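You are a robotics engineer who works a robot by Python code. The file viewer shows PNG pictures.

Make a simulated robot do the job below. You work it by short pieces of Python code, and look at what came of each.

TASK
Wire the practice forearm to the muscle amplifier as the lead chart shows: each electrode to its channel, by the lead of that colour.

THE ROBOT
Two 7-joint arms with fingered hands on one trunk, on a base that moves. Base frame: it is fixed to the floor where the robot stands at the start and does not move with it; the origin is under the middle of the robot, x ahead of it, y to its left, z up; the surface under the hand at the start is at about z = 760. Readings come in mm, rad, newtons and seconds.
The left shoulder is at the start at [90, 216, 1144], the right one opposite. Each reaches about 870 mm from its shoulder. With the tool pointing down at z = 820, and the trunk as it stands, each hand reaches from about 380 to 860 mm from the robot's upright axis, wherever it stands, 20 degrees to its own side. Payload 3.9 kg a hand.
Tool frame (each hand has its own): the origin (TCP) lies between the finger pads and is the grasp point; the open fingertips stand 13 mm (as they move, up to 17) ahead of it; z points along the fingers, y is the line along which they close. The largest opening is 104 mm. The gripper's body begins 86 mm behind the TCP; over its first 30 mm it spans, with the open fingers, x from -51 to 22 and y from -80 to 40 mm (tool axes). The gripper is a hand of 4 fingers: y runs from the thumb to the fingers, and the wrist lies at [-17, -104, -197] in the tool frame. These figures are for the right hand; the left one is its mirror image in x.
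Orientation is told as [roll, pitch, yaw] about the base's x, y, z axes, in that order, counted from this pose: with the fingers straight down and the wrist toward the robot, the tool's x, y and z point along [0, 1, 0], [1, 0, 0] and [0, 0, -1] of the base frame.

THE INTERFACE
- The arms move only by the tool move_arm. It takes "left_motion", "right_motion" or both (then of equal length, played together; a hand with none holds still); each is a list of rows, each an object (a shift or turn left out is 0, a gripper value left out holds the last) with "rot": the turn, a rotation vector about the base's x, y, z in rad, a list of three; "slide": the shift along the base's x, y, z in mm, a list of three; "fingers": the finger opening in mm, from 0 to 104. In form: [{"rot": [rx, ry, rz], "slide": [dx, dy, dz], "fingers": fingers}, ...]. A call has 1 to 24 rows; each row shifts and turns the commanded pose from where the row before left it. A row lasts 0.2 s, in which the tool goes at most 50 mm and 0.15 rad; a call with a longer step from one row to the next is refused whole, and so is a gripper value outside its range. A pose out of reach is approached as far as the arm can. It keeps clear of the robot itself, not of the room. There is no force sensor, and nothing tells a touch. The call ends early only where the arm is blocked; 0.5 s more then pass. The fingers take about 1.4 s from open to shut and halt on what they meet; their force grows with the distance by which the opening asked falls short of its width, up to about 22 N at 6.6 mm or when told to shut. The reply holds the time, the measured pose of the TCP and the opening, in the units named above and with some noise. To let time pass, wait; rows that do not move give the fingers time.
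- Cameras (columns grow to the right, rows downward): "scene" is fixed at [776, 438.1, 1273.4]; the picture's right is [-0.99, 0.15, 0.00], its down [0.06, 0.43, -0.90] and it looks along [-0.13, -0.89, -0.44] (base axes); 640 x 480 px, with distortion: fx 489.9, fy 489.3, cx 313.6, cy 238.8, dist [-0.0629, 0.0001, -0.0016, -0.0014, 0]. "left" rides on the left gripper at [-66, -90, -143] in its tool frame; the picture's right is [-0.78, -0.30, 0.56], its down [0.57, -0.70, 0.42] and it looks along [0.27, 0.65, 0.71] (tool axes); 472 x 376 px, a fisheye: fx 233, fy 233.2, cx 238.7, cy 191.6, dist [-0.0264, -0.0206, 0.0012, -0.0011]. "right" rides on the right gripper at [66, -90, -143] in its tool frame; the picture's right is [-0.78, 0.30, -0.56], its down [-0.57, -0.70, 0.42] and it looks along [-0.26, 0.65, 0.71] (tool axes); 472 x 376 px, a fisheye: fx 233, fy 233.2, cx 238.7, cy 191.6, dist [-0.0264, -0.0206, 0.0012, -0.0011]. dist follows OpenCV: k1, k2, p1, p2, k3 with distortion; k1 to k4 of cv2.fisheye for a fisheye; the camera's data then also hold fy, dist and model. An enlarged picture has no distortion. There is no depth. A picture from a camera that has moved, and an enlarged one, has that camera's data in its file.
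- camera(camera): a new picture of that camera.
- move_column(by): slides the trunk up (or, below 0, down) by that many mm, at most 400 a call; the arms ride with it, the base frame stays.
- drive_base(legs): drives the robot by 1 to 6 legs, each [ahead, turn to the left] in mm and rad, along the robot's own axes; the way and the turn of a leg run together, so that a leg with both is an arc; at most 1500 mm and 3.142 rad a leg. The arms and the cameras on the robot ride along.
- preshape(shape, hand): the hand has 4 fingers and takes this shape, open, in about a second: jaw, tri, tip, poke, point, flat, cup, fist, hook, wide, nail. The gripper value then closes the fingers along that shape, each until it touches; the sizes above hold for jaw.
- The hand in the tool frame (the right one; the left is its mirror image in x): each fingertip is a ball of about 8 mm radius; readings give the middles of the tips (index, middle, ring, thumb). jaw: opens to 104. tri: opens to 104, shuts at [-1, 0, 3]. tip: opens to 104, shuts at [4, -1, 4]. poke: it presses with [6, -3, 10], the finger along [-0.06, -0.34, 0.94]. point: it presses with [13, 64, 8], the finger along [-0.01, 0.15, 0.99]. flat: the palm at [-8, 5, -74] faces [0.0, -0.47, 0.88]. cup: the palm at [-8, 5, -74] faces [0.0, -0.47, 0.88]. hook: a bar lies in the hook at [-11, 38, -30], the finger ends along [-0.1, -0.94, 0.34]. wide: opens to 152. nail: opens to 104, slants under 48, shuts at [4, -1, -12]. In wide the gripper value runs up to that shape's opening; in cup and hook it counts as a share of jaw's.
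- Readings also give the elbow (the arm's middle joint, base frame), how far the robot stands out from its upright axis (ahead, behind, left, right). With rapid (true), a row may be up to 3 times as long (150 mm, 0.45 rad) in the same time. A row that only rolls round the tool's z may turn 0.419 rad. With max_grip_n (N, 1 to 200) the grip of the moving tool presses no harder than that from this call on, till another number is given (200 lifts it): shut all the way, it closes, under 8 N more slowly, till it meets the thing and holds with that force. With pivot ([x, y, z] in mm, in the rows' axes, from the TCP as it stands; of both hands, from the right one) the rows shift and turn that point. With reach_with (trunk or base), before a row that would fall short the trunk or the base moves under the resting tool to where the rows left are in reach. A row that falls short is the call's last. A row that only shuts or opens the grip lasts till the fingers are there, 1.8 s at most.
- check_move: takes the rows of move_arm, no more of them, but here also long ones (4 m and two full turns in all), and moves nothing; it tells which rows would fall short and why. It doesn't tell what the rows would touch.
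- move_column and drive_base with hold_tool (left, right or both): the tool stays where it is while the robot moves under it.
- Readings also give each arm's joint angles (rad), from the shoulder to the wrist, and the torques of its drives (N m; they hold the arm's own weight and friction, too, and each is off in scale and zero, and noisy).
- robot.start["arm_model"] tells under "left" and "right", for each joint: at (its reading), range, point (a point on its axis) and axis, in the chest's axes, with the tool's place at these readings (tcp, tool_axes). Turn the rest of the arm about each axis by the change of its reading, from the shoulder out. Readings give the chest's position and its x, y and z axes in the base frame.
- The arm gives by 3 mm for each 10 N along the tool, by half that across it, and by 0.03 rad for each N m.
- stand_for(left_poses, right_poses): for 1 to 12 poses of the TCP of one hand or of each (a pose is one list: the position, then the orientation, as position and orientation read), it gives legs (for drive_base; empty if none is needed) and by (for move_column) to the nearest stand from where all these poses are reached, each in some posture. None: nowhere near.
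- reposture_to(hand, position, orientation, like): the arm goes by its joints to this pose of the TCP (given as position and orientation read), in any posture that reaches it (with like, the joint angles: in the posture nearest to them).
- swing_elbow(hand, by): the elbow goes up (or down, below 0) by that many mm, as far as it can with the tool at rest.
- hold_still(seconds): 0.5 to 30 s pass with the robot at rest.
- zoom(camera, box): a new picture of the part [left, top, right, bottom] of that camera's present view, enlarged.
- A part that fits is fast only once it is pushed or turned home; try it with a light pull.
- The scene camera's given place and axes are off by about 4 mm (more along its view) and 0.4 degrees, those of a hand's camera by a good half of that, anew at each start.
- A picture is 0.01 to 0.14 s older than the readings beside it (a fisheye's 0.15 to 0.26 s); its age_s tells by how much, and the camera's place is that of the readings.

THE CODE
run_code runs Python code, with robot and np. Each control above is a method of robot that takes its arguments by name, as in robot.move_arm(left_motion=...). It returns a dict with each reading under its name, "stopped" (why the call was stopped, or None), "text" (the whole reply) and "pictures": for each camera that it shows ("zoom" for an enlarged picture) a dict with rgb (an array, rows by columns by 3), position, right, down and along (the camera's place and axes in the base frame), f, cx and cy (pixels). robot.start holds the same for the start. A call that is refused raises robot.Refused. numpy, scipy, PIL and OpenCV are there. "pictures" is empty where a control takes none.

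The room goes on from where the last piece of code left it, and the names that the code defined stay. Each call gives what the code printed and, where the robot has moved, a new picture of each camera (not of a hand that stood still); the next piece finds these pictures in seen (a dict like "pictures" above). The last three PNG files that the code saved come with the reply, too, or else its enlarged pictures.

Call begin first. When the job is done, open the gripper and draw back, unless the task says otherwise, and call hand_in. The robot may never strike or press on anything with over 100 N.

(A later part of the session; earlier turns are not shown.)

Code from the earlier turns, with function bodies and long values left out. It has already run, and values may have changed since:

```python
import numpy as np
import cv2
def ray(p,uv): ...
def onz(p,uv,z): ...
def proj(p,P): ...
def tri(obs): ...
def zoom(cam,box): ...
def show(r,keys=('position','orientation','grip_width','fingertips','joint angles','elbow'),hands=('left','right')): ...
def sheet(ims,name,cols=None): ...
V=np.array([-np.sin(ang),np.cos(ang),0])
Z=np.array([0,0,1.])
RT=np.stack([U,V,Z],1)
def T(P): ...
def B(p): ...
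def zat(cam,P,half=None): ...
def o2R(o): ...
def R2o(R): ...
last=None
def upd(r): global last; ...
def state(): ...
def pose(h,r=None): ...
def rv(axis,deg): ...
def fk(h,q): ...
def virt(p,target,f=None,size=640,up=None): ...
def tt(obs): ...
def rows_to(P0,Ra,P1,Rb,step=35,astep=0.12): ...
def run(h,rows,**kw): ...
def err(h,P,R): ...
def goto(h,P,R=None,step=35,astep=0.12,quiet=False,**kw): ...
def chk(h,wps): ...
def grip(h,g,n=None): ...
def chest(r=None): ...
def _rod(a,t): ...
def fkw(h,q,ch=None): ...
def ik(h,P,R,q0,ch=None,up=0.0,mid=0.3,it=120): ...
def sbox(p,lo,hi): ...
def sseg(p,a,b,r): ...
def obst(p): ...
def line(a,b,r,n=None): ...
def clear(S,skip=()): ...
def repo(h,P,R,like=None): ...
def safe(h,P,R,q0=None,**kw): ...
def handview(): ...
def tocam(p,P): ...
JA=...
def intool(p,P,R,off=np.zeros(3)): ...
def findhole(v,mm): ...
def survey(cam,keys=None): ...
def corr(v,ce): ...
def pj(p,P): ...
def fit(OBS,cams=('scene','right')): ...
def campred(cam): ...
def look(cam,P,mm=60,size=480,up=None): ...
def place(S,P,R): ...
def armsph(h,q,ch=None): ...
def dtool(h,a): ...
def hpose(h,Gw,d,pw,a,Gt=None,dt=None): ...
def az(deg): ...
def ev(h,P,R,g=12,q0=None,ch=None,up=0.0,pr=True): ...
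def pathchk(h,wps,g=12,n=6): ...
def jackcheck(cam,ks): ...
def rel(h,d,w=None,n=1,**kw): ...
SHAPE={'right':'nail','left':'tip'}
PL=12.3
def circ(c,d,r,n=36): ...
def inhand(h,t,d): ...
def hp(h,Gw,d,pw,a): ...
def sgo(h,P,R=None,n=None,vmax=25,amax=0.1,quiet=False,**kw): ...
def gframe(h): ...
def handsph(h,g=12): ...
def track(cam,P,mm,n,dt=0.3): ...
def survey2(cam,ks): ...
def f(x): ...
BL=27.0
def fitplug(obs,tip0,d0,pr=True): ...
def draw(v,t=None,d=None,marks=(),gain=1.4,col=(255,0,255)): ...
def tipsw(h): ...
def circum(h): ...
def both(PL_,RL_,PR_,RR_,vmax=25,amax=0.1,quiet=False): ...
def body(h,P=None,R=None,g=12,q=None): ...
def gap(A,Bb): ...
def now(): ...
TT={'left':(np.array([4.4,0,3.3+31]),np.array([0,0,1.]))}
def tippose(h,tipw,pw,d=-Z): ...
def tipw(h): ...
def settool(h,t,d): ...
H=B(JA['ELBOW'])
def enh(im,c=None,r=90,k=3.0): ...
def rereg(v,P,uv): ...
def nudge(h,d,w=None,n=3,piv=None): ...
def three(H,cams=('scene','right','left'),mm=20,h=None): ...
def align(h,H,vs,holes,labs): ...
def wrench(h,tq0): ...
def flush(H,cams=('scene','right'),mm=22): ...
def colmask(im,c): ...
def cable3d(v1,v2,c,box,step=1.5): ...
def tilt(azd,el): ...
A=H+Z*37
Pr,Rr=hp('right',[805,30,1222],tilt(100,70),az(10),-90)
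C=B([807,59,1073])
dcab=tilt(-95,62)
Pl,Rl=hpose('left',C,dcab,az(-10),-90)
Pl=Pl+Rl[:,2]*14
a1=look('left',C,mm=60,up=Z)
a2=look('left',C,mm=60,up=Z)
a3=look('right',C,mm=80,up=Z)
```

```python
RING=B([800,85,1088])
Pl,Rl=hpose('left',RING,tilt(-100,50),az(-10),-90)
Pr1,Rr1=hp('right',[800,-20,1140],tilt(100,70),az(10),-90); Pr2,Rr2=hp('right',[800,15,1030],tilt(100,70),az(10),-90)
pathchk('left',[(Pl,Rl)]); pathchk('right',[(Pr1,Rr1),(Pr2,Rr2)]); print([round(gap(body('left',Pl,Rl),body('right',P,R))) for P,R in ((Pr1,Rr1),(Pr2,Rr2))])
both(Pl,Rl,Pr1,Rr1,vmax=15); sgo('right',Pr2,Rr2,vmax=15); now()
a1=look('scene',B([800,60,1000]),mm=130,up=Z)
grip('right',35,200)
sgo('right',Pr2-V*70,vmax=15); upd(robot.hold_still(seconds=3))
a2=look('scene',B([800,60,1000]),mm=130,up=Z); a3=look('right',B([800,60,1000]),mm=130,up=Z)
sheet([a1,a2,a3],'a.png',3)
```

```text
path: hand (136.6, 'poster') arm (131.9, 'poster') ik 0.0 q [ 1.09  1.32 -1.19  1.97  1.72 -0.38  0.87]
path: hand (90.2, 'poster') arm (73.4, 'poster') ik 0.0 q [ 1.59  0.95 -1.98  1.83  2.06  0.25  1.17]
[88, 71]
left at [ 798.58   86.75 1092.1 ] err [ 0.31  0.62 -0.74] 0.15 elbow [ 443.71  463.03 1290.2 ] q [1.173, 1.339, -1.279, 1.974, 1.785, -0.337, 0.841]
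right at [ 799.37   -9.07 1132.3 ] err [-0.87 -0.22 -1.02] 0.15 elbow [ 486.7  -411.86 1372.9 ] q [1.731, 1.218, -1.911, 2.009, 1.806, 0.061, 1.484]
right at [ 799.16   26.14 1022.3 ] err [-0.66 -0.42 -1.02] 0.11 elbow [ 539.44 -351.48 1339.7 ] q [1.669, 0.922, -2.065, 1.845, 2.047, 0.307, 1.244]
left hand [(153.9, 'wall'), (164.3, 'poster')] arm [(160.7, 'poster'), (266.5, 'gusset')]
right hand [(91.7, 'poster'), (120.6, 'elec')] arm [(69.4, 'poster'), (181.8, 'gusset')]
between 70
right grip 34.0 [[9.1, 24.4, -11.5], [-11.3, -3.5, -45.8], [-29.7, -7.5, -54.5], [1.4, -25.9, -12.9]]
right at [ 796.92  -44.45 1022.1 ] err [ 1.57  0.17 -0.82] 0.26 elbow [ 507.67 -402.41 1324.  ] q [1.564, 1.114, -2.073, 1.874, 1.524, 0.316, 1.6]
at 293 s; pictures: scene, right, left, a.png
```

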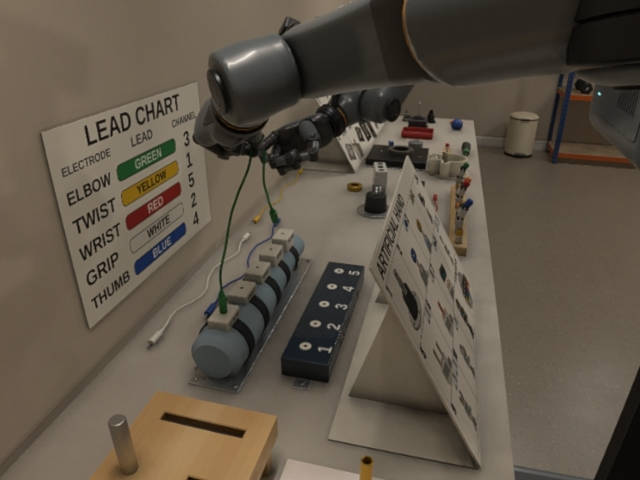

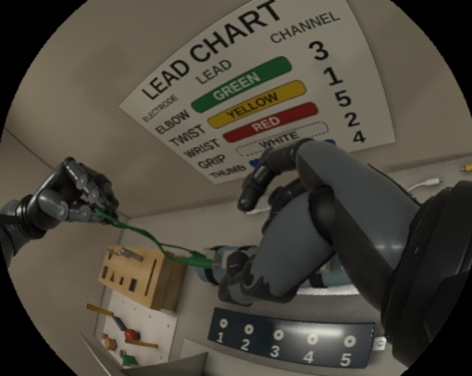

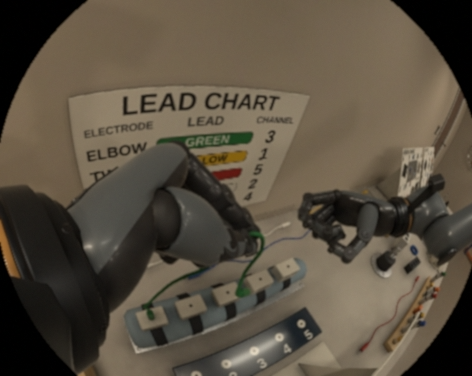

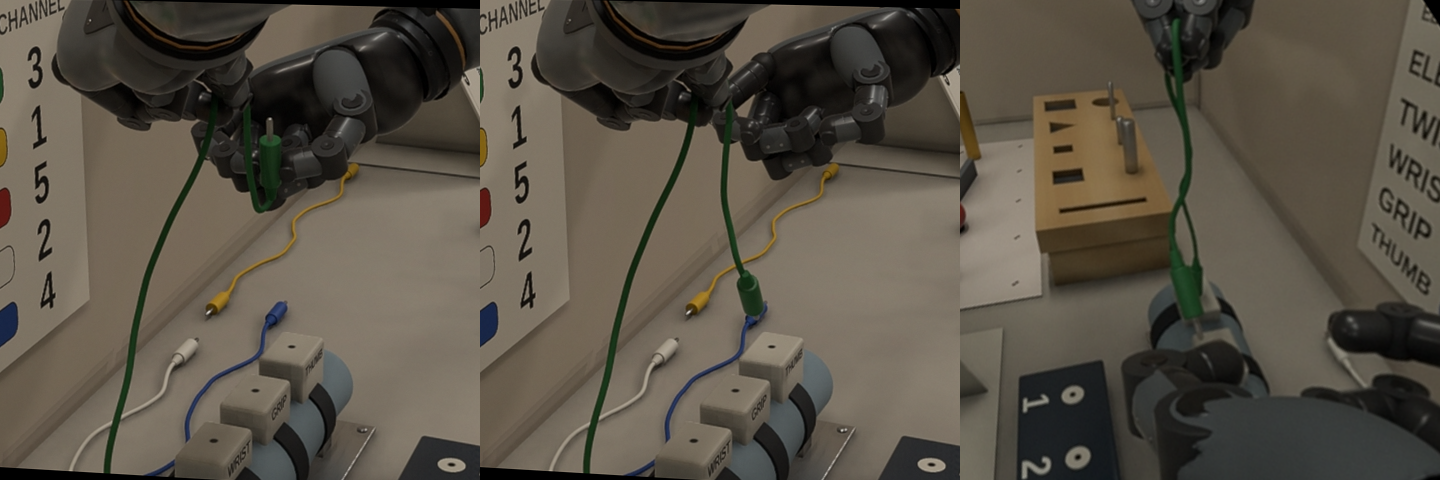

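```python
sgo('right',pose('right')[0]-V*40+Z*10)
upd(robot.preshape(shape='tri',hand='right')); SHAPE['right']='tri'; grip('right',30,200)
Pr,Rr=hp('right',[810,-50,975],-Z,az(65),20)
pathchk('right',[(Pr,Rr)],30); print(gap(body('left'),body('right',Pr,Rr)))
sgo('right',Pr,Rr); upd(robot.hold_still(seconds=2)); now()
g=cable3d(look('scene',B([800,40,960]),mm=80,up=Z),look('right',B([800,40,960]),mm=80,up=Z),'green',[(740,850),(-20,90),(880,1010)],2)
Gd=B(np.median(g,0)); print(T(Gd))
a1=look('scene',Gd,mm=45,up=Z); a2=look('right',Gd,mm=45,up=Z); a3=look('left',Gd,mm=45,up=Z)
sheet([draw(v) for v in (a1,a2,a3)],'a.png',3)
```

```text
right at [ 796.96  -83.23 1031.4 ] err [ 0.06 -1.18  0.7 ] 0.26 elbow [ 491.58 -415.5  1339.3 ] q [1.614, 1.185, -2.187, 1.866, 1.293, 0.398, 1.812]
right grip 31.6 [[9.8, 23.6, 4.0], [-11.2, 22.8, 4.0], [-30.8, -6.4, -53.8], [0.0, -23.6, 1.8]]
path: hand (108.7, 'elec') arm (112.1, 'poster') ik 0.0 q [ 1.68  0.73 -2.3   1.16  0.16  0.83  1.82]
97.3597459955843
right at [811.31 -52.32 977.5 ] err [-1.79  0.89  1.48] 0.57 elbow [ 560.86 -314.29 1318.7 ] q [1.648, 0.742, -2.243, 1.145, 0.091, 0.827, 1.866]
left hand [(152.6, 'wall'), (165.5, 'poster')] arm [(161.7, 'poster'), (267.8, 'gusset')]
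right hand [(107.6, 'elec'), (111.5, 'wall')] arm [(134.2, 'wall'), (195.5, 'poster')]
between 100
[788.  58. 972.]
at 305 s; pictures: scene, right, a.png
```

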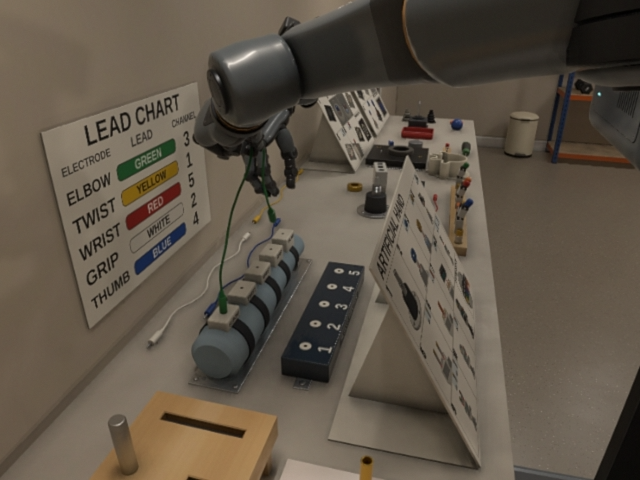

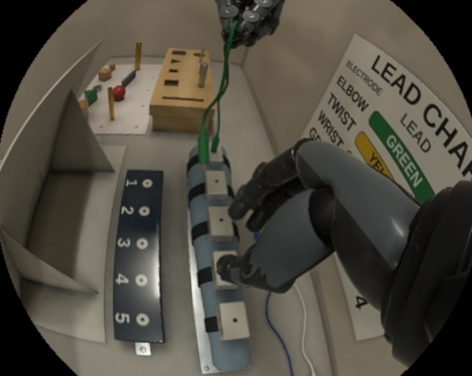

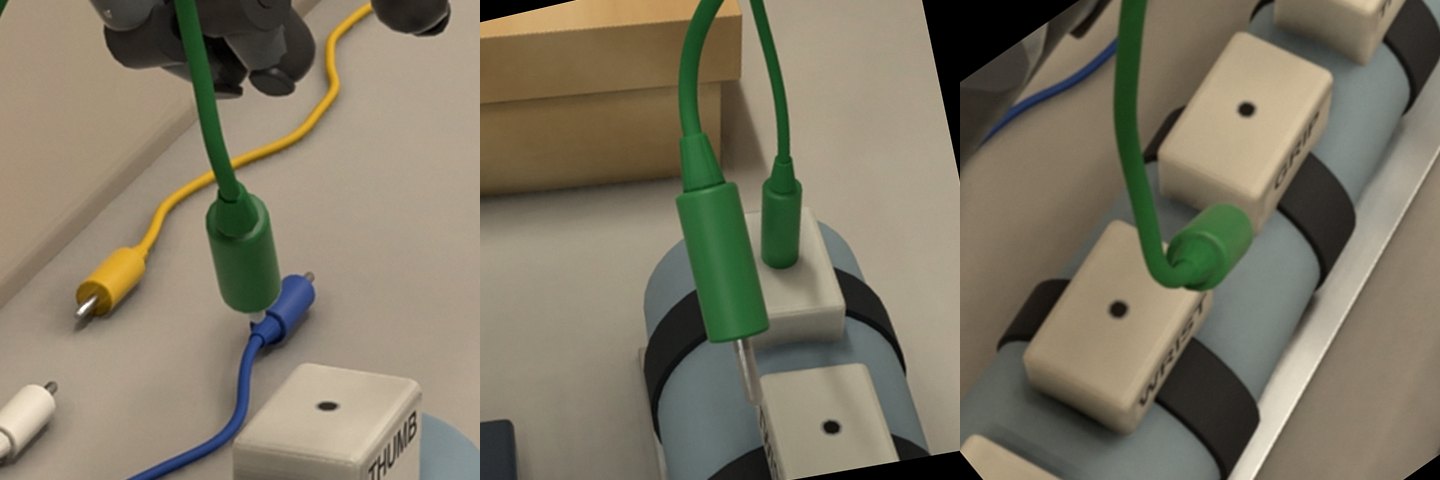

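```python
t,dd=fitplug([(a1,dict(tip=(257,317),face=(250,287),rear=(237,215),relief=(232,196))),(a2,dict(tip=(274,398),face=(258,335),rear=(226,190),relief=(214,138))),(a3,dict(face=(268,228),rear=(238,260),relief=(223,273)))],Gd-Z*25,-Z)
Gw=t-dd*(PL+19); print(T(Gw))
for yaw in (0,30,60,90):
  for a in (10,20):
    Pg,Rg=hpose('right',Gw,dd,az(yaw),a); print(yaw,a,round(gap(body('left'),body('right',Pg,Rg))),end=' '); ev('right',Pg,Rg,30)
```

```text
fit res [ 0.2 -0.3  0.3  0.   0.2  0.8  0.2  0.1 -0.3 -0.2 -0.1 -0.2 -0.3  0.4 -0.4  0.3 -1.2 -0.1 -0.6 -0.5 -0.1 -0.6] tip [791.24  39.68 948.25] dir [ 0.14 -0.63 -0.77]
[786.94  59.26 972.29]
0 10 -6 q [ 2.92 -0.35 -2.52  1.68  0.83  0.35  2.95] e 411.4 hand [(52.5, 'poster'), (107.6, 'elec'), (118.7, 'arm')] arm [(148.5, 'poster'), (252.0, 'gusset')]
0 20 -2 q [ 2.05  0.24 -2.22  1.69  1.14 -1.02  1.92] e 0.0 hand [(66.8, 'poster'), (110.1, 'elec'), (121.2, 'arm')] arm [(49.6, 'poster'), (188.3, 'gusset')]
30 10 -15 q [ 2.69 -0.35 -2.52  1.61  0.42  0.29  2.95] e 335.1 hand [(64.0, 'poster'), (100.1, 'elec'), (111.5, 'arm')] arm [(92.2, 'poster'), (200.8, 'gusset')]
30 20 -12 q [ 2.55 -0.16 -2.52  1.61  0.32  0.22  2.95] e 296.7 hand [(88.8, 'poster'), (102.5, 'elec'), (113.9, 'arm')] arm [(112.1, 'poster'), (231.9, 'gusset')]
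60 10 -19 q [ 2.17  0.08 -2.52  1.16 -0.53  0.61  2.95] e 55.4 hand [(93.5, 'elec'), (96.6, 'poster'), (105.9, 'arm')] arm [(190.9, 'wall'), (205.2, 'poster')]
60 20 -19 q [ 2.07  0.19 -2.48  1.11 -0.5   0.68  2.95] e 0.5 hand [(95.5, 'elec'), (107.8, 'arm'), (124.4, 'poster')] arm [(159.1, 'wall'), (221.2, 'poster')]
90 10 -20 q [ 1.76  0.13 -2.11  0.66 -0.8   1.18  2.35] e 0.0 hand [(88.5, 'elec'), (100.8, 'arm'), (149.7, 'poster')] arm [(118.8, 'wall'), (213.1, 'poster')]
90 20 -43 q [ 1.63 -0.02 -2.18  0.26 -0.64  1.42  2.27] e 0.0 hand [(87.1, 'elec'), (99.1, 'arm'), (121.7, 'wall')] arm [(95.3, 'wall'), (167.0, 'poster')]
at 305 s; pictures: none, as the robot has not moved
```

```python
for yaw in (13,25):
  for a in (45,55,65):
    Pg,Rg=hpose('right',Gw,dd,az(yaw),a); print(yaw,a,round(gap(body('left'),body('right',Pg,Rg))),end=' '); ev('right',Pg,Rg,30)
print(last['right_joint angles'])
```

```text
13 45 6 q [ 1.91  0.59 -2.17  1.81  0.85 -0.6   1.97] e 0.0 hand [(109.0, 'elec'), (113.0, 'poster'), (120.0, 'arm')] arm [(72.0, 'poster'), (179.1, 'gusset')]
13 55 20 q [ 1.77  0.71 -2.09  1.82  0.7  -0.5   2.03] e 0.0 hand [(107.0, 'elec'), (111.5, 'poster'), (118.0, 'arm')] arm [(65.1, 'poster'), (169.6, 'gusset')]
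13 65 33 q [ 1.59  0.81 -1.96  1.81  0.58 -0.41  2.04] e 0.0 hand [(104.6, 'elec'), (107.1, 'poster'), (115.6, 'arm')] arm [(53.8, 'poster'), (158.7, 'gusset')]
25 45 4 q [ 2.13  0.41 -2.43  1.73  1.12 -0.23  1.86] e 0.0 hand [(105.6, 'elec'), (116.6, 'arm'), (131.2, 'poster')] arm [(96.2, 'poster'), (202.3, 'gusset')]
25 55 17 q [ 2.05  0.51 -2.44  1.7   0.73 -0.07  2.22] e 0.0 hand [(103.6, 'elec'), (114.6, 'arm'), (136.6, 'poster')] arm [(100.5, 'poster'), (204.4, 'gusset')]
25 65 32 q [ 1.88  0.66 -2.31  1.68  0.63 -0.03  2.22] e 0.0 hand [(101.2, 'elec'), (112.3, 'arm'), (134.7, 'poster')] arm [(90.9, 'poster'), (195.6, 'gusset')]
[1.648, 0.744, -2.243, 1.147, 0.093, 0.827, 1.866]
at 305 s; pictures: none, as the robot has not moved
```

```python
Gw=t-dd*(PL+14)
Pg,Rg=hpose('right',Gw,dd,az(18),65)
app=Rg[:,2].copy(); app[2]=0; app/=np.linalg.norm(app)
Pa=Pg-app*45+Z*10
pathchk('right',[(Pa,Rg),(Pg,Rg)],30); chk('right',[(Pa,Rg),(Pg,Rg)])
sgo('right',Pa,Rg); sgo('right',Pg,Rg,vmax=10); state(); now()
a1=look('scene',Gw,mm=45,up=Z); a2=look('right',Gw,mm=45,up=Z)
sheet([draw(v,t,dd,tipsw('right')) for v in (a1,a2)],'a.png',2)
```

```text
path: hand (99.4, 'elec') arm (68.1, 'poster') ik 0.0 q [ 1.75  0.75 -2.16  1.75  0.55 -0.22  2.19]
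every row is in reach
right fingertips at the last pose, as now bent (base frame): [[766.0, -260.0, 972.0], [763.0, -277.0, 964.0], [730.0, -315.0, 1010.0], [718.0, -262.0, 972.0]]
right at [802.81  12.89 984.  ] err [ 0.22  0.52 -1.53] 0.29 elbow [ 548.72 -311.78 1368.4 ] q [1.829, 0.801, -2.297, 1.693, 0.29, -0.054, 2.457]
right at [786.3   56.32 972.4 ] err [ 0.21 -1.06  0.07] 0.36 elbow [ 560.3  -291.92 1360.1 ] q [1.806, 0.717, -2.25, 1.703, 0.318, -0.143, 2.475]
left hand [(152.6, 'wall'), (165.6, 'poster')] arm [(161.7, 'poster'), (267.8, 'gusset')]
right hand [(99.7, 'elec'), (110.8, 'arm')] arm [(78.4, 'poster'), (184.4, 'gusset')]
between 38
at 310 s; pictures: scene, right, a.png
```

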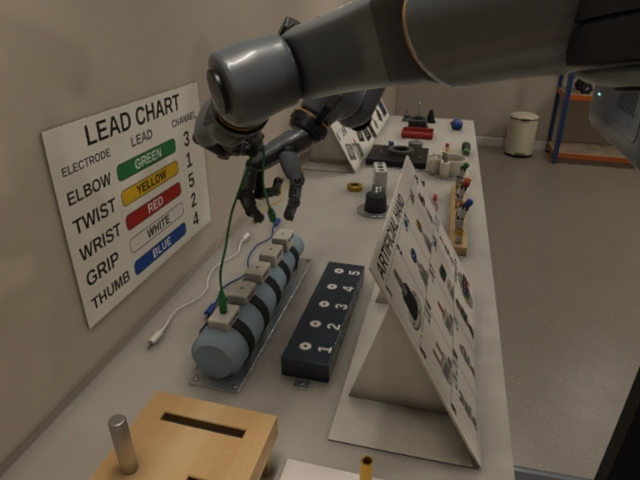

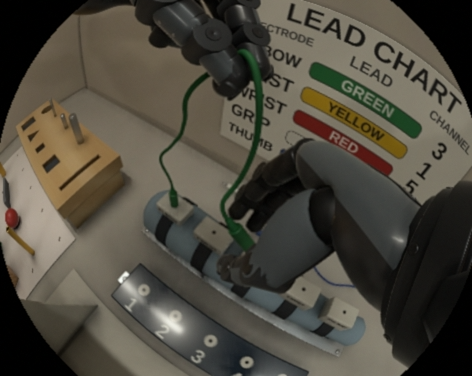

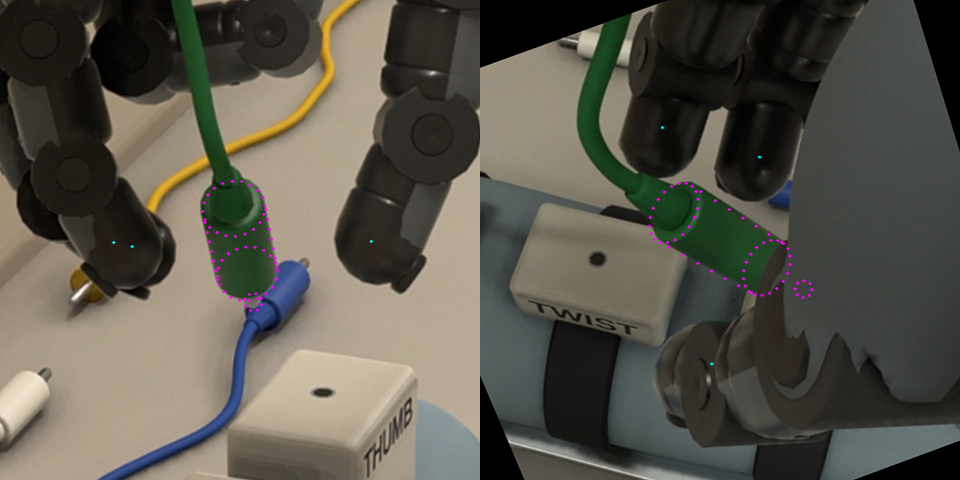

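```python
grip('right',0,4)
piv=t-dd*(PL+BL+14); P,R=pose('right')
axs_=np.cross(dd,-Z); axs_/=np.linalg.norm(axs_)
wps=[]
for k in (1,2,3):
    dR=rv(Z,10*k)@rv(axs_,18*k); wps.append((piv+dR@(P-piv)-Z*2*k,dR@R))
pathchk('right',wps); print([round(gap(body('left'),body('right',*w_))) for w_ in wps]); r=chk('right',wps)
```

```text
right grip 7.4 [[6.9, 7.2, 3.5], [-11.2, 9.8, 3.8], [-30.6, -6.5, -56.7], [0.1, -15.0, 1.5]]
path: hand (56.9, 'elec') arm (24.7, 'elec') ik 62.8 q [ 1.27  0.17 -2.52  0.49  1.19  1.43  2.23]
[58, 74, 87]
every row is in reach
right fingertips at the last pose, as now bent (base frame): [[749.0, -239.0, 965.0], [752.0, -241.0, 948.0], [762.0, -306.0, 940.0], [730.0, -250.0, 958.0]]
at 312 s; pictures: scene, right
```

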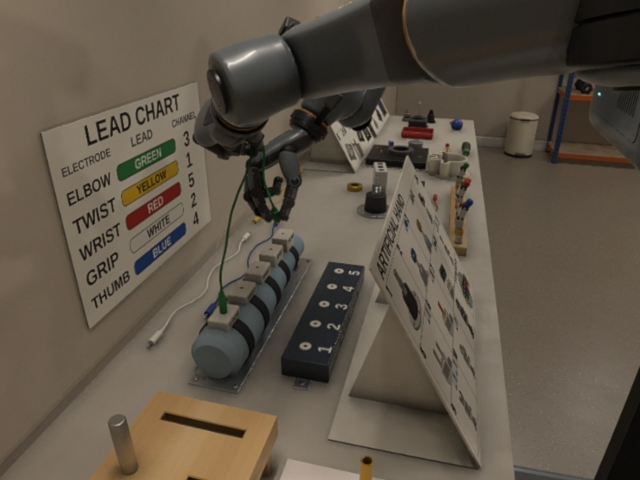

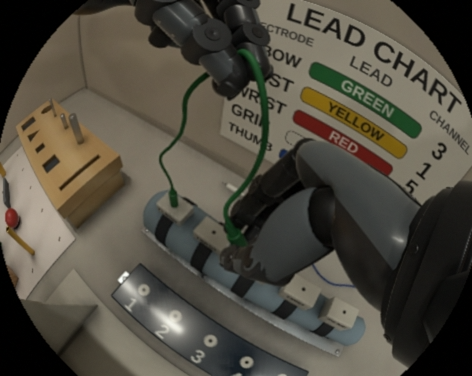

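```python
for ys in (-4,0,4):
    wps=[]
    for k in (1,2,3):
        dR=rv(Z,ys*k)@rv(axs_,17*k); wps.append((piv+dR@(P-piv)-Z*2*k,dR@R))
    print(ys); pathchk('right',wps[:2]); pathchk('right',wps)
```

```text
-4
path: hand (57.6, 'poster') arm (-9.5, 'poster') ik 0.0 q [ 0.85  0.81 -1.35  1.64  0.28 -0.08  2.07]
path: hand (46.8, 'poster') arm (-19.3, 'poster') ik 0.0 q [ 0.55  0.62 -1.07  1.54  0.3   0.09  1.91]
0
path: hand (74.4, 'elec') arm (18.9, 'poster') ik 0.0 q [ 1.05  0.82 -1.56  1.56  0.44  0.13  2.01]
path: hand (58.8, 'elec') arm (14.3, 'poster') ik 0.0 q [ 0.9   0.72 -1.47  1.42  0.57  0.39  1.92]
4
path: hand (74.4, 'elec') arm (48.4, 'poster') ik 0.0 q [ 1.23  0.77 -1.78  1.43  0.5   0.36  2.04]
path: hand (58.8, 'elec') arm (48.4, 'poster') ik 0.0 q [ 1.12  0.63 -1.77  1.17  0.57  0.73  2.08]
at 312 s; pictures: none, as the robot has not moved
```

```python
def minclear(h):
    return min(clear(armsph(h,last[h+'_joint angles']))[0],clear(place(handsph(h)[0],*pose(h)))[0])
for k in (1,2,3):
    dR=rv(Z,5*k)@rv(axs_,17*k); sgo('right',piv+dR@(P-piv)-Z*2*k,dR@R); print(minclear('right'))
    if minclear('right')[0]<25: break
a1=look('scene',Gw,mm=60,up=Z); a2=look('right',Gw,mm=60,up=Z)
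grip('right',34,200)
P2,R2=pose('right'); app=R2[:,2].copy(); app[2]=0; app/=np.linalg.norm(app)
sgo('right',P2-app*50+Z*15,vmax=12); upd(robot.hold_still(seconds=2))
a3=look('scene',Gw,mm=60,up=Z); a4=look('right',Gw,mm=60,up=Z)
sheet([draw(v) for v in (a1,a2,a3,a4)],'a.png',2)
```

```text
right at [785.58  61.68 965.3 ] err [0.8  0.14 0.84] 0.33 elbow [ 544.43 -346.45 1264.9 ] q [1.408, 0.827, -1.901, 1.567, 0.202, 0.086, 2.335]
(62.9, 'poster')
right at [785.78  66.68 961.4 ] err [-0.97  1.54  0.32] 0.3 elbow [ 534.92 -346.7  1202.4 ] q [1.187, 0.754, -1.73, 1.354, 0.288, 0.426, 2.217]
(60.7, 'poster')
right at [782.46  75.71 960.7 ] err [-0.49 -1.11 -1.35] 0.28 elbow [ 538.12 -309.56 1154.6 ] q [1.08, 0.586, -1.698, 1.065, 0.401, 0.799, 2.197]
(50.1, 'elec')
right grip 33.0 [[8.4, 25.5, 3.9], [-10.7, 24.6, 4.2], [-29.9, -7.5, -55.1], [-0.4, -25.4, 3.3]]
right at [807.94  33.5  973.8 ] err [ 0.71 -0.73  1.4 ] 0.0 elbow [ 542.33 -314.15 1168.3 ] q [1.114, 0.611, -1.733, 0.958, 0.398, 0.925, 2.258]
at 322 s; pictures: scene, right, a.png
```

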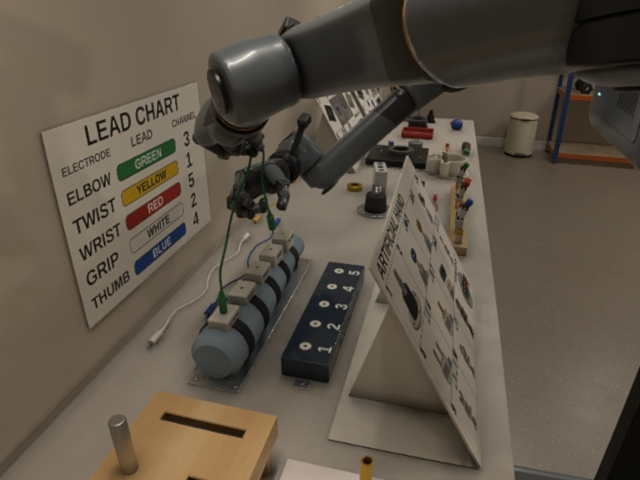

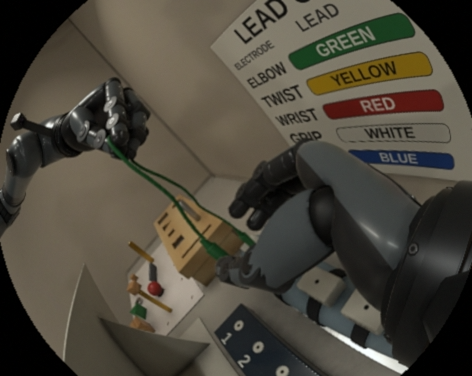

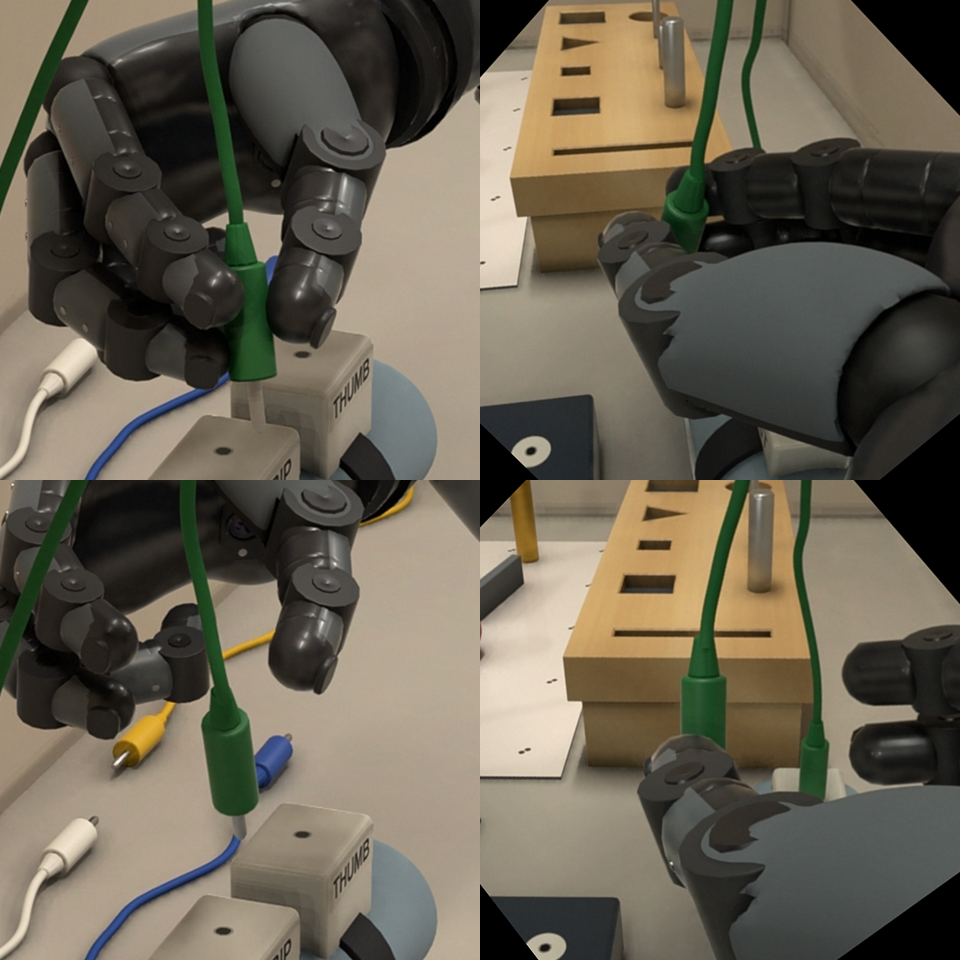

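```python
P,R=pose('right'); sgo('right',P+B([0,-120,60])); 
Pf,Rf=hp('right',[790,-260,1080],-Z,az(70),25)
pathchk('right',[(Pf,R)]); sgo('right',Pf,R)
QC=[1.42,0.68,-1.76,1.42,2.4,-0.63,-0.69]
q,e,_,_=ev('right',Pf,Rf,q0=QC,up=0.05)
repo('right',Pf,Rf,q)
Pr,Rr=hp('right',[805,-30,965],-Z,az(70),20)
pathchk('right',[(Pr,Rr)],30); sgo('right',Pr,Rr); state(); now()
Gd=B([787,68,950])
a1=look('scene',Gd,mm=45,up=Z); a2=look('right',Gd,mm=45,up=Z); a3=look('left',Gd,mm=45,up=Z)
sheet([draw(v) for v in (a1,a2,a3)],'a.png',3)
```

```text
right at [ 806.18  -86.81 1034.1 ] err [ 1.7   0.18 -0.4 ] 0.17 elbow [ 514.53 -388.46 1214.3 ] q [1.148, 0.92, -1.728, 1.105, 0.33, 1.075, 2.337]
path: hand (118.5, 'wall') arm (153.1, 'knob') ik 0.0 q [ 1.12  1.12 -1.74  0.9   0.28  1.47  2.41]
right at [ 791.07 -263.38 1085.7 ] err [-1.1   1.8  -1.75] 0.23 elbow [ 483.07 -430.18 1238.8 ] q [1.129, 1.119, -1.751, 0.895, 0.283, 1.48, 2.409]
q [ 1.49  1.14 -1.51  1.11  2.58 -1.44 -0.92] e 0.0 hand [(106.9, 'wall'), (215.4, 'poster'), (240.8, 'elec')] arm [(118.3, 'wall'), (319.4, 'poster')]
right repo None [ 789.96 -260.37 1084.3 ] err [ 0.01 -1.21 -0.35] 0.3 elbow [ 501.47 -409.18 1317.7 ] q [1.466, 1.147, -1.459, 1.122, 2.546, -1.443, -0.894]
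path: hand (98.7, 'elec') arm (124.3, 'wall') ik 0.0 q [ 1.32  0.75 -1.35  1.25  2.2  -0.99 -0.6 ]
right at [805.2  -32.72 968.6 ] err [-0.55  1.25  0.38] 0.66 elbow [ 558.44 -317.98 1271.6 ] q [1.393, 0.723, -1.492, 1.189, 2.353, -0.956, -0.691]
left hand [(152.6, 'wall'), (165.0, 'poster')] arm [(162.3, 'poster'), (268.0, 'gusset')]
right hand [(98.3, 'elec'), (104.0, 'wall')] arm [(134.3, 'wall'), (194.5, 'poster')]
between 81
at 337 s; pictures: scene, right, a.png
```

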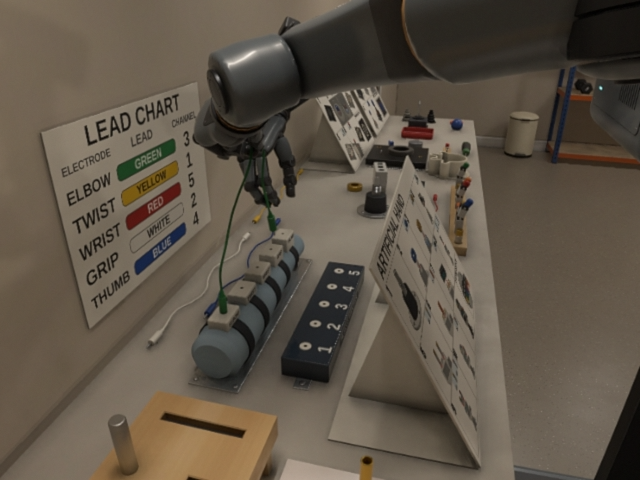

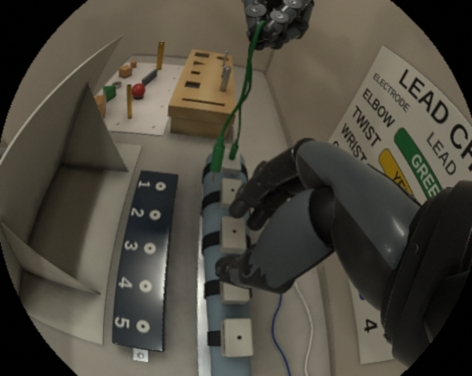

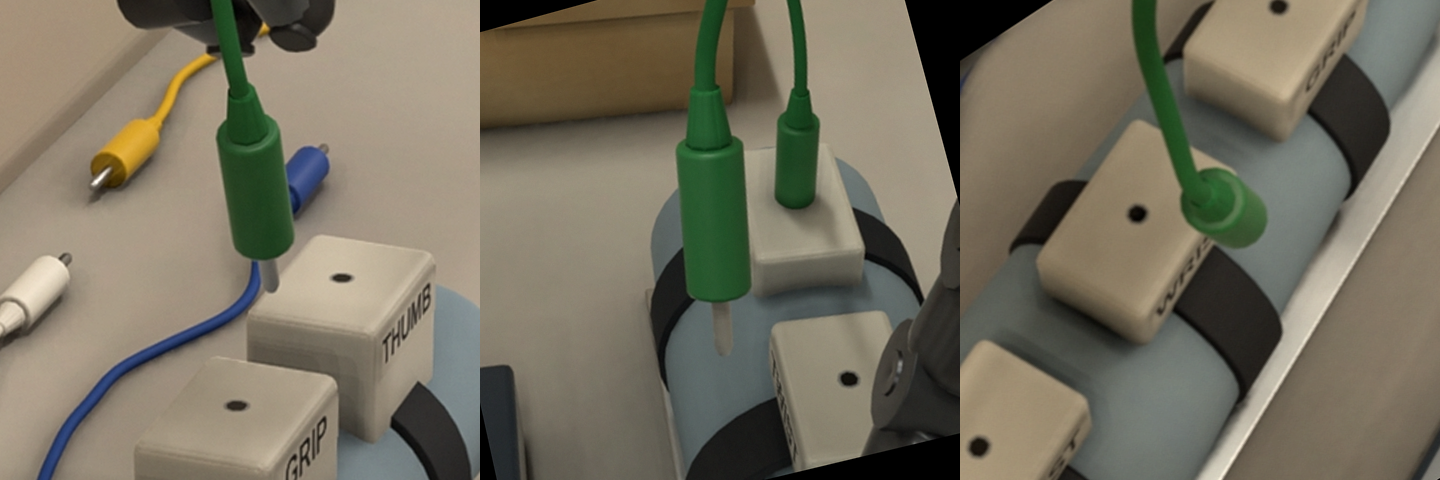

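```python
t,dd=fitplug([(a1,dict(tip=(271,284),face=(264,241),rear=(248,131),relief=(242,93))),(a2,dict(tip=(244,346),face=(239,286),rear=(230,149),relief=(225,91))),(a3,dict(face=(280,221),rear=(252,201),relief=(238,193)))],Gd-Z*25,-Z)
Gw=t-dd*(PL+19); print(T(Gw))
for yaw in (30,45,60,75):
  for a in (15,25):
    Pg,Rg=hpose('right',Gw,dd,az(yaw),a); print(yaw,a,round(gap(body('left'),body('right',Pg,Rg))),end=' '); ev('right',Pg,Rg,30)
```

```text
fit res [ 0.2  0.1  0.1 -0.3  0.2  0.5  0.2  0.3 -0.4 -0.1 -0.2  0.  -0.3 -0.1 -0.2  0.3 -1.2 -0.7 -0.4 -0.3  0.1 -0.2] tip [785.43  55.1  935.24] dir [ 0.01 -0.35 -0.94]
[784.98  65.95 964.59]
30 15 -7 q [ 2.34 -0.03 -2.52  1.61  2.26 -0.06  0.98] e 71.8 hand [(98.0, 'elec'), (109.0, 'arm'), (113.2, 'poster')] arm [(87.7, 'poster'), (222.5, 'gusset')]
30 25 2 q [ 2.22  0.18 -2.52  1.64  2.05 -0.04  1.07] e 2.4 hand [(96.2, 'elec'), (107.2, 'arm'), (131.2, 'poster')] arm [(101.5, 'poster'), (215.8, 'gusset')]
45 15 -7 q [ 1.83  0.5  -2.01  1.57  1.58 -0.58  0.77] e 0.0 hand [(95.0, 'elec'), (106.1, 'arm'), (125.7, 'poster')] arm [(119.0, 'poster'), (237.9, 'gusset')]
45 25 -2 q [ 1.72  0.57 -1.88  1.52  1.74 -0.6   0.59] e 0.0 hand [(93.2, 'elec'), (104.2, 'arm'), (144.3, 'wall')] arm [(138.2, 'poster'), (246.8, 'wall')]
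60 15 -5 q [ 1.65  0.51 -1.75  1.42  1.77 -0.79  0.22] e 0.0 hand [(92.3, 'elec'), (103.5, 'arm'), (141.7, 'poster')] arm [(154.5, 'poster'), (235.2, 'wall')]
60 25 -5 q [ 1.54  0.5  -1.61  1.29  1.9  -0.89  0.09] e 0.0 hand [(90.3, 'elec'), (101.5, 'arm'), (137.0, 'wall')] arm [(178.6, 'poster'), (201.7, 'wall')]
75 15 -10 q [ 1.54  0.42 -1.56  1.19  1.89 -1.03 -0.23] e 0.0 hand [(89.9, 'elec'), (101.5, 'arm'), (136.7, 'wall')] arm [(184.0, 'poster'), (195.1, 'wall')]
75 25 -7 q [ 1.47  0.33 -1.43  0.96  1.98 -1.18 -0.32] e 0.0 hand [(87.9, 'elec'), (99.4, 'arm'), (105.8, 'wall')] arm [(155.3, 'wall'), (172.4, 'poster')]
at 337 s; pictures: none, as the robot has not moved
```

```python
Bl=body('left')
for yaw in (20,35,50,65,80):
  out=[]
  for a in (5,15,25):
    Pg,Rg=hpose('right',Gw,-Z,az(yaw),a); dl=Rg.T@dd
    S=place(np.vstack(handsph('right',30)),Pg,Rg); D=np.linalg.norm(Bl[:,None,:3]-S[None,:,:3],axis=2)-Bl[:,None,3]-S[None,:,3]; i,j=np.unravel_index(D.argmin(),D.shape)
    out.append((a,round(D.min()),'a_eff',round(np.degrees(np.arctan2(-dl[0],dl[2]))),'ytilt',round(np.degrees(np.arcsin(dl[1]))),np.vstack(handsph('right',30))[j,:3].round().tolist()))
  print(yaw,out)
```

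```text
20 [(5, 6, 'a_eff', 24, 'ytilt', -6, [8.0, 22.0, -88.0]), (15, 15, 'a_eff', 34, 'ytilt', -6, [8.0, 22.0, -88.0]), (25, 29, 'a_eff', 44, 'ytilt', -6, [13.0, 31.0, -83.0])]
35 [(5, 5, 'a_eff', 22, 'ytilt', -11, [8.0, 22.0, -88.0]), (15, 10, 'a_eff', 32, 'ytilt', -11, [8.0, 22.0, -88.0]), (25, 23, 'a_eff', 42, 'ytilt', -11, [8.0, 22.0, -88.0])]
50 [(5, 5, 'a_eff', 19, 'ytilt', -15, [8.0, 22.0, -88.0]), (15, 6, 'a_eff', 29, 'ytilt', -15, [8.0, 22.0, -88.0]), (25, 16, 'a_eff', 39, 'ytilt', -15, [8.0, 22.0, -88.0])]
65 [(5, 5, 'a_eff', 15, 'ytilt', -18, [-13.0, 22.0, -88.0]), (15, 4, 'a_eff', 25, 'ytilt', -18, [8.0, 22.0, -88.0]), (25, 11, 'a_eff', 35, 'ytilt', -18, [8.0, 22.0, -88.0])]
80 [(5, 2, 'a_eff', 10, 'ytilt', -20, [-14.0, 12.0, -93.0]), (15, 3, 'a_eff', 20, 'ytilt', -20, [7.0, 12.0, -93.0]), (25, 6, 'a_eff', 30, 'ytilt', -20, [8.0, 22.0, -88.0])]
at 337 s; pictures: none, as the robot has not moved
```

```python
Gw=t-dd*(PL+18)
Pg,Rg=hpose('right',Gw,-Z,az(40),20)
xi=Rg[:,0].copy(); xi[2]=0; xi/=np.linalg.norm(xi)
grip('right',30,200)
pathchk('right',[(Pg-xi*45,Rg),(Pg,Rg)],30)
sgo('right',Pg-xi*45,Rg); sgo('right',Pg,Rg,vmax=8); upd(robot.hold_still(seconds=1.5)); now()
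a1=look('scene',Gw,mm=40,up=Z); a2=look('right',Gw,mm=40,up=Z)
sheet([draw(v,t,dd,tipsw('right')) for v in (a1,a2)],'a.png',2)
```

```text
right grip 28.6 [[9.1, 21.9, 4.1], [-10.7, 21.7, 3.4], [-29.8, -7.4, -55.0], [0.4, -20.8, 2.6]]
path: hand (97.4, 'elec') arm (101.6, 'poster') ik 0.0 q [ 1.57  0.74 -1.83  1.66  1.52 -0.31  0.73]
right at [811.38  29.66 968.4 ] err [ 1.51  0.38 -0.76] 0.45 elbow [ 567.05 -285.67 1347.4 ] q [1.738, 0.691, -1.998, 1.538, 2.213, -0.248, 0.169]
right at [784.39  65.63 966.8 ] err [-0.43 -1.12  0.84] 0.15 elbow [ 564.02 -245.05 1374.9 ] q [1.868, 0.586, -2.133, 1.614, 2.229, -0.113, 0.311]
left hand [(152.6, 'wall'), (164.9, 'poster')] arm [(161.9, 'poster'), (267.8, 'gusset')]
right hand [(96.6, 'elec'), (107.8, 'arm')] arm [(122.8, 'poster'), (229.4, 'gusset')]
between 15
at 344 s; pictures: scene, right, a.png
```

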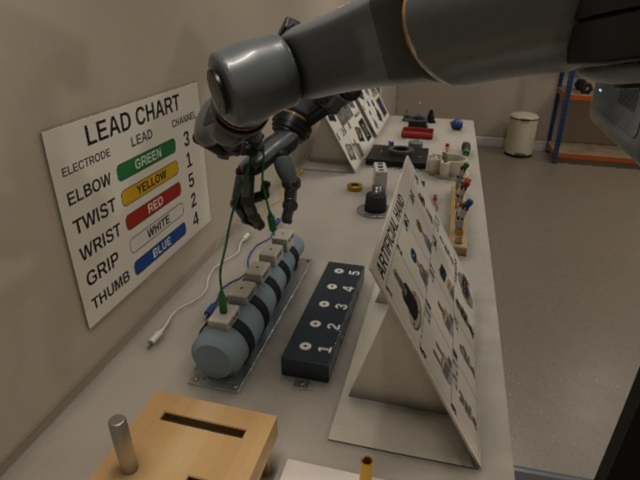

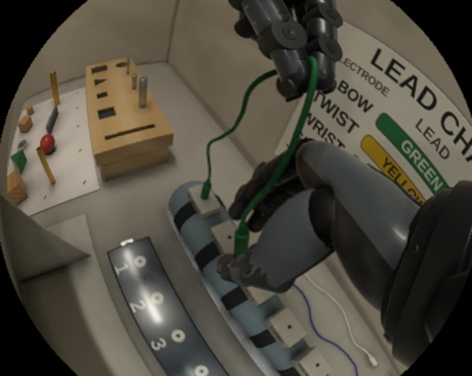

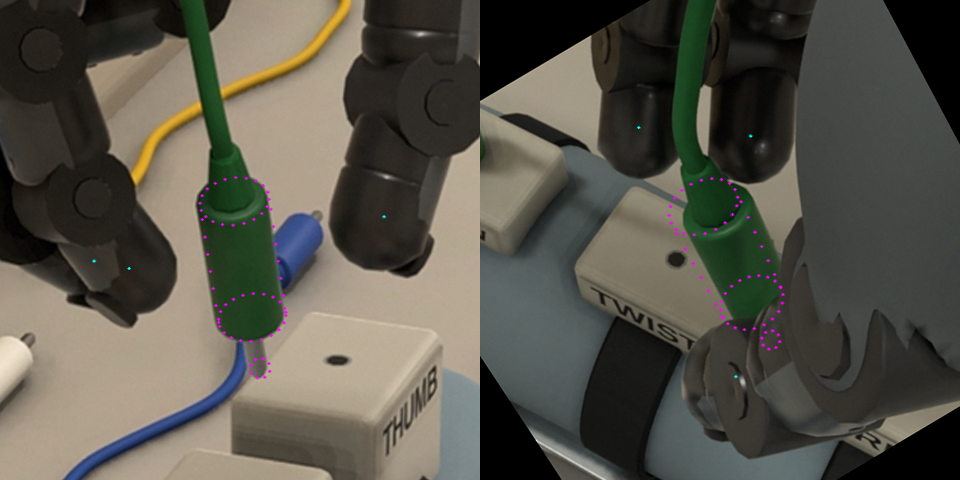

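```python
P,R=pose('right'); nudge('right',-R[:,0]*1.5-Z*1.0)
grip('right',0,6); upd(robot.hold_still(seconds=1)); print(last['right_fingertips'],circum('right'))
b1=look('scene',Gw,mm=35,up=Z); b2=look('right',Gw,mm=35,up=Z)
grip('right',0,13); upd(robot.hold_still(seconds=2.5)); print(last['right_fingertips'],circum('right'))
b3=look('scene',Gw,mm=35,up=Z); b4=look('right',Gw,mm=35,up=Z)
sheet([draw(v,t,dd) for v in (b1,b2,b3,b4)],'a.png',2)
```

```text
moved [ 1.02 -2.06 -1.7 ] asked [ 0.91 -1.08 -1.51]
right grip 3.7 [[6.9, 4.6, 2.5], [-10.6, 9.2, 4.3], [-30.1, -6.5, -58.8], [1.3, -12.6, 3.1]]
[[7.1, 5.2, 3.7], [-10.6, 9.2, 4.3], [-30.0, -5.5, -63.8], [1.3, -12.6, 3.1]] (array([-3.64, -1.15]), np.float64(12.47182577844953), array([ 31., 124., -67.]))
right grip 2.8 [[7.2, 3.0, 3.5], [-10.6, 9.2, 4.3], [-29.5, -3.9, -64.3], [0.7, -9.3, 2.1]]
[[7.2, 3.0, 3.5], [-10.6, 9.2, 4.3], [-29.5, -3.9, -64.3], [0.7, -9.3, 2.1]] (array([-3.54,  0.81]), np.float64(10.963770757749321), array([ 12., 130., -67.]))
at 351 s; pictures: scene, right, a.png
```

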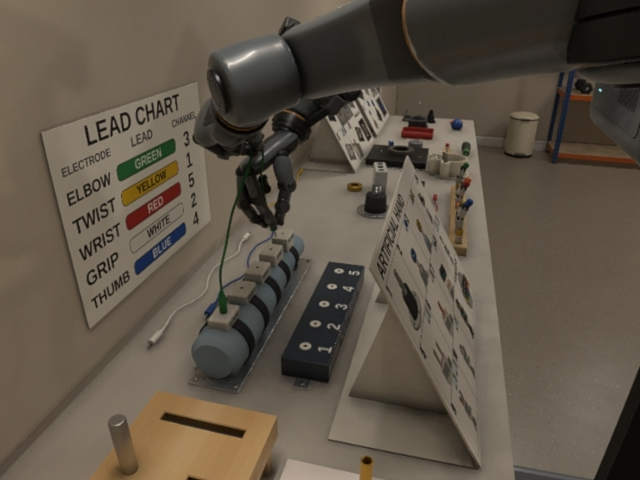

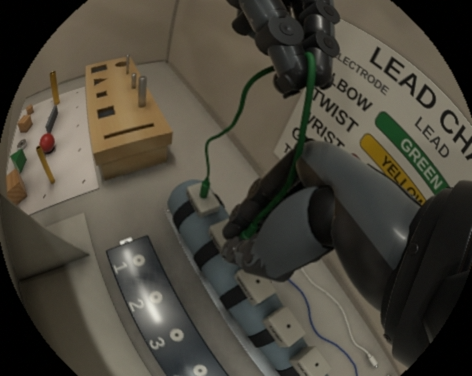

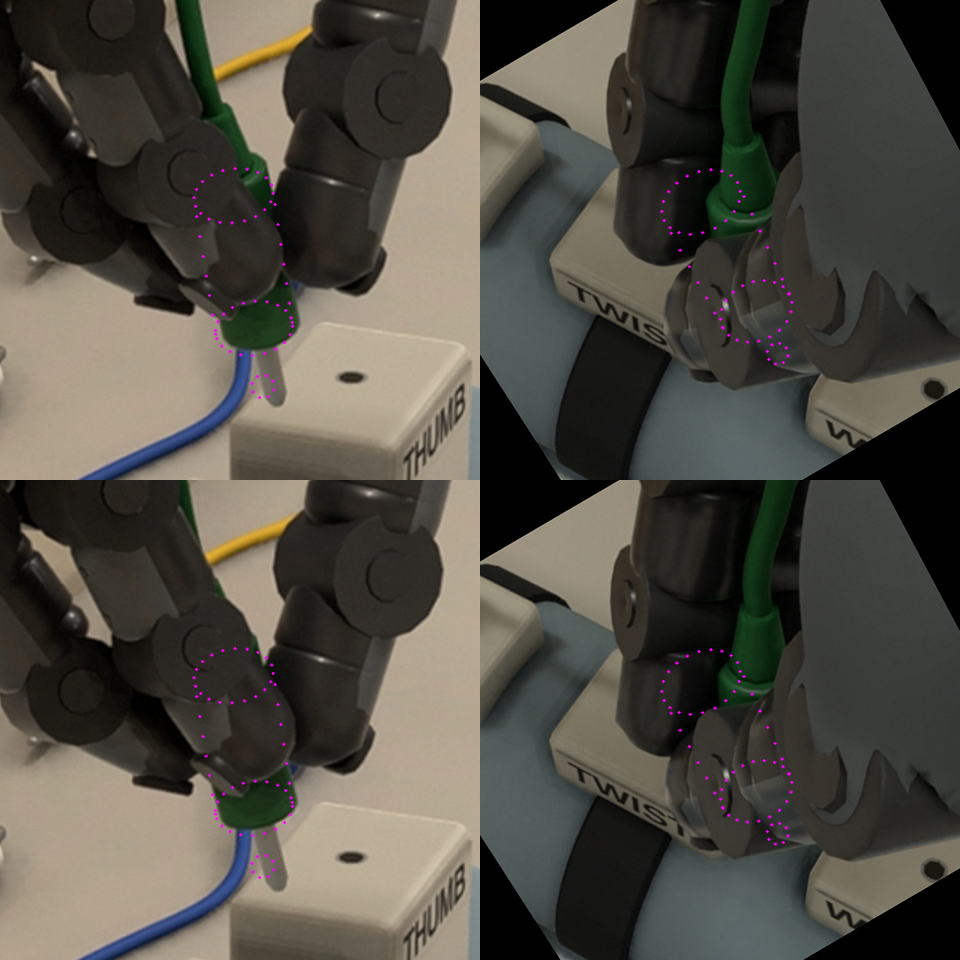

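```python
grip('left',60,200)
P,R=pose('left'); sgo('left',P-R[:,2]*70,vmax=15)
Pl,Rl=hp('left',[880,230,1080],-Z,az(-70),10)
pathchk('left',[(Pl,Rl)],60); sgo('left',Pl,Rl)
TT['right']=(np.array([-4.5,-3,35.]),np.array([-0.03,-0.1,0.995]))
H=B(JA[3])
c0,C0=chest()
for dz in (0,60):
  for yaw in (70,80,90,100):
    Pq,Rq=tippose('right',H-Z*12,az(yaw)); print(dz,yaw,end=' '); ev('right',Pq,Rq,q0=QC,ch=(c0+Z*dz,C0))
```

```text
left grip 60.1 [[-9.8, 38.2, 5.0], [11.7, 38.0, 4.5], [30.1, -7.2, -54.3], [-0.3, -37.8, 3.4]]
left at [ 807.04  138.99 1136.5 ] err [ 2.09  1.77 -0.08] 0.08 elbow [ 420.47  476.83 1296.5 ] q [1.089, 1.422, -1.065, 1.901, 2.068, -0.52, 0.581]
path: hand (57.7, 'wall') arm (86.7, 'wall') ik 0.0 q [ 1.27  0.84 -0.89  0.91  1.94 -1.46 -0.88]
left at [ 881.08  232.13 1084.4 ] err [-2.08 -0.9  -0.45] 0.42 elbow [ 539.79  360.24 1272.2 ] q [1.302, 0.846, -0.962, 0.883, 2.002, -1.436, -0.901]
0 70 q [ 1.62  0.52 -2.23  1.67  2.27  0.15 -0.49] e 0.0 hand [(7.0, 'poster'), (18.2, 'amp'), (32.0, 'arm')] arm [(-9.8, 'poster'), (83.5, 'gusset')]
0 80 q [ 1.31  0.69 -1.85  1.63  1.9  -0.22 -0.57] e 0.0 hand [(18.2, 'amp'), (21.2, 'poster'), (34.1, 'arm')] arm [(8.2, 'poster'), (98.9, 'gusset')]
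0 90 q [ 1.14  0.68 -1.57  1.52  1.96 -0.52 -0.9 ] e 0.0 hand [(18.2, 'amp'), (37.2, 'arm'), (37.7, 'poster')] arm [(30.5, 'poster'), (129.5, 'gusset')]
0 100 q [ 1.07  0.62 -1.44  1.41  2.   -0.74 -1.13] e 0.0 hand [(18.2, 'amp'), (40.6, 'arm'), (52.8, 'elec')] arm [(41.6, 'poster'), (150.0, 'gusset')]
60 70 q [ 1.41  0.47 -2.15  1.49  2.2   0.1  -0.56] e 0.0 hand [(7.0, 'poster'), (18.2, 'amp'), (32.0, 'arm')] arm [(-6.2, 'poster'), (87.8, 'gusset')]
60 80 q [ 1.11  0.6  -1.72  1.43  1.89 -0.28 -0.74] e 0.0 hand [(18.2, 'amp'), (21.2, 'poster'), (34.1, 'arm')] arm [(15.0, 'poster'), (108.5, 'gusset')]
60 90 q [ 1.    0.56 -1.5   1.32  1.95 -0.56 -1.05] e 0.0 hand [(18.2, 'amp'), (37.2, 'arm'), (37.7, 'poster')] arm [(36.1, 'poster'), (137.5, 'gusset')]
60 100 q [ 0.96  0.49 -1.39  1.19  1.98 -0.77 -1.27] e 0.0 hand [(18.2, 'amp'), (40.6, 'arm'), (52.8, 'elec')] arm [(45.9, 'poster'), (151.6, 'elec')]
at 359 s; pictures: scene, left
```

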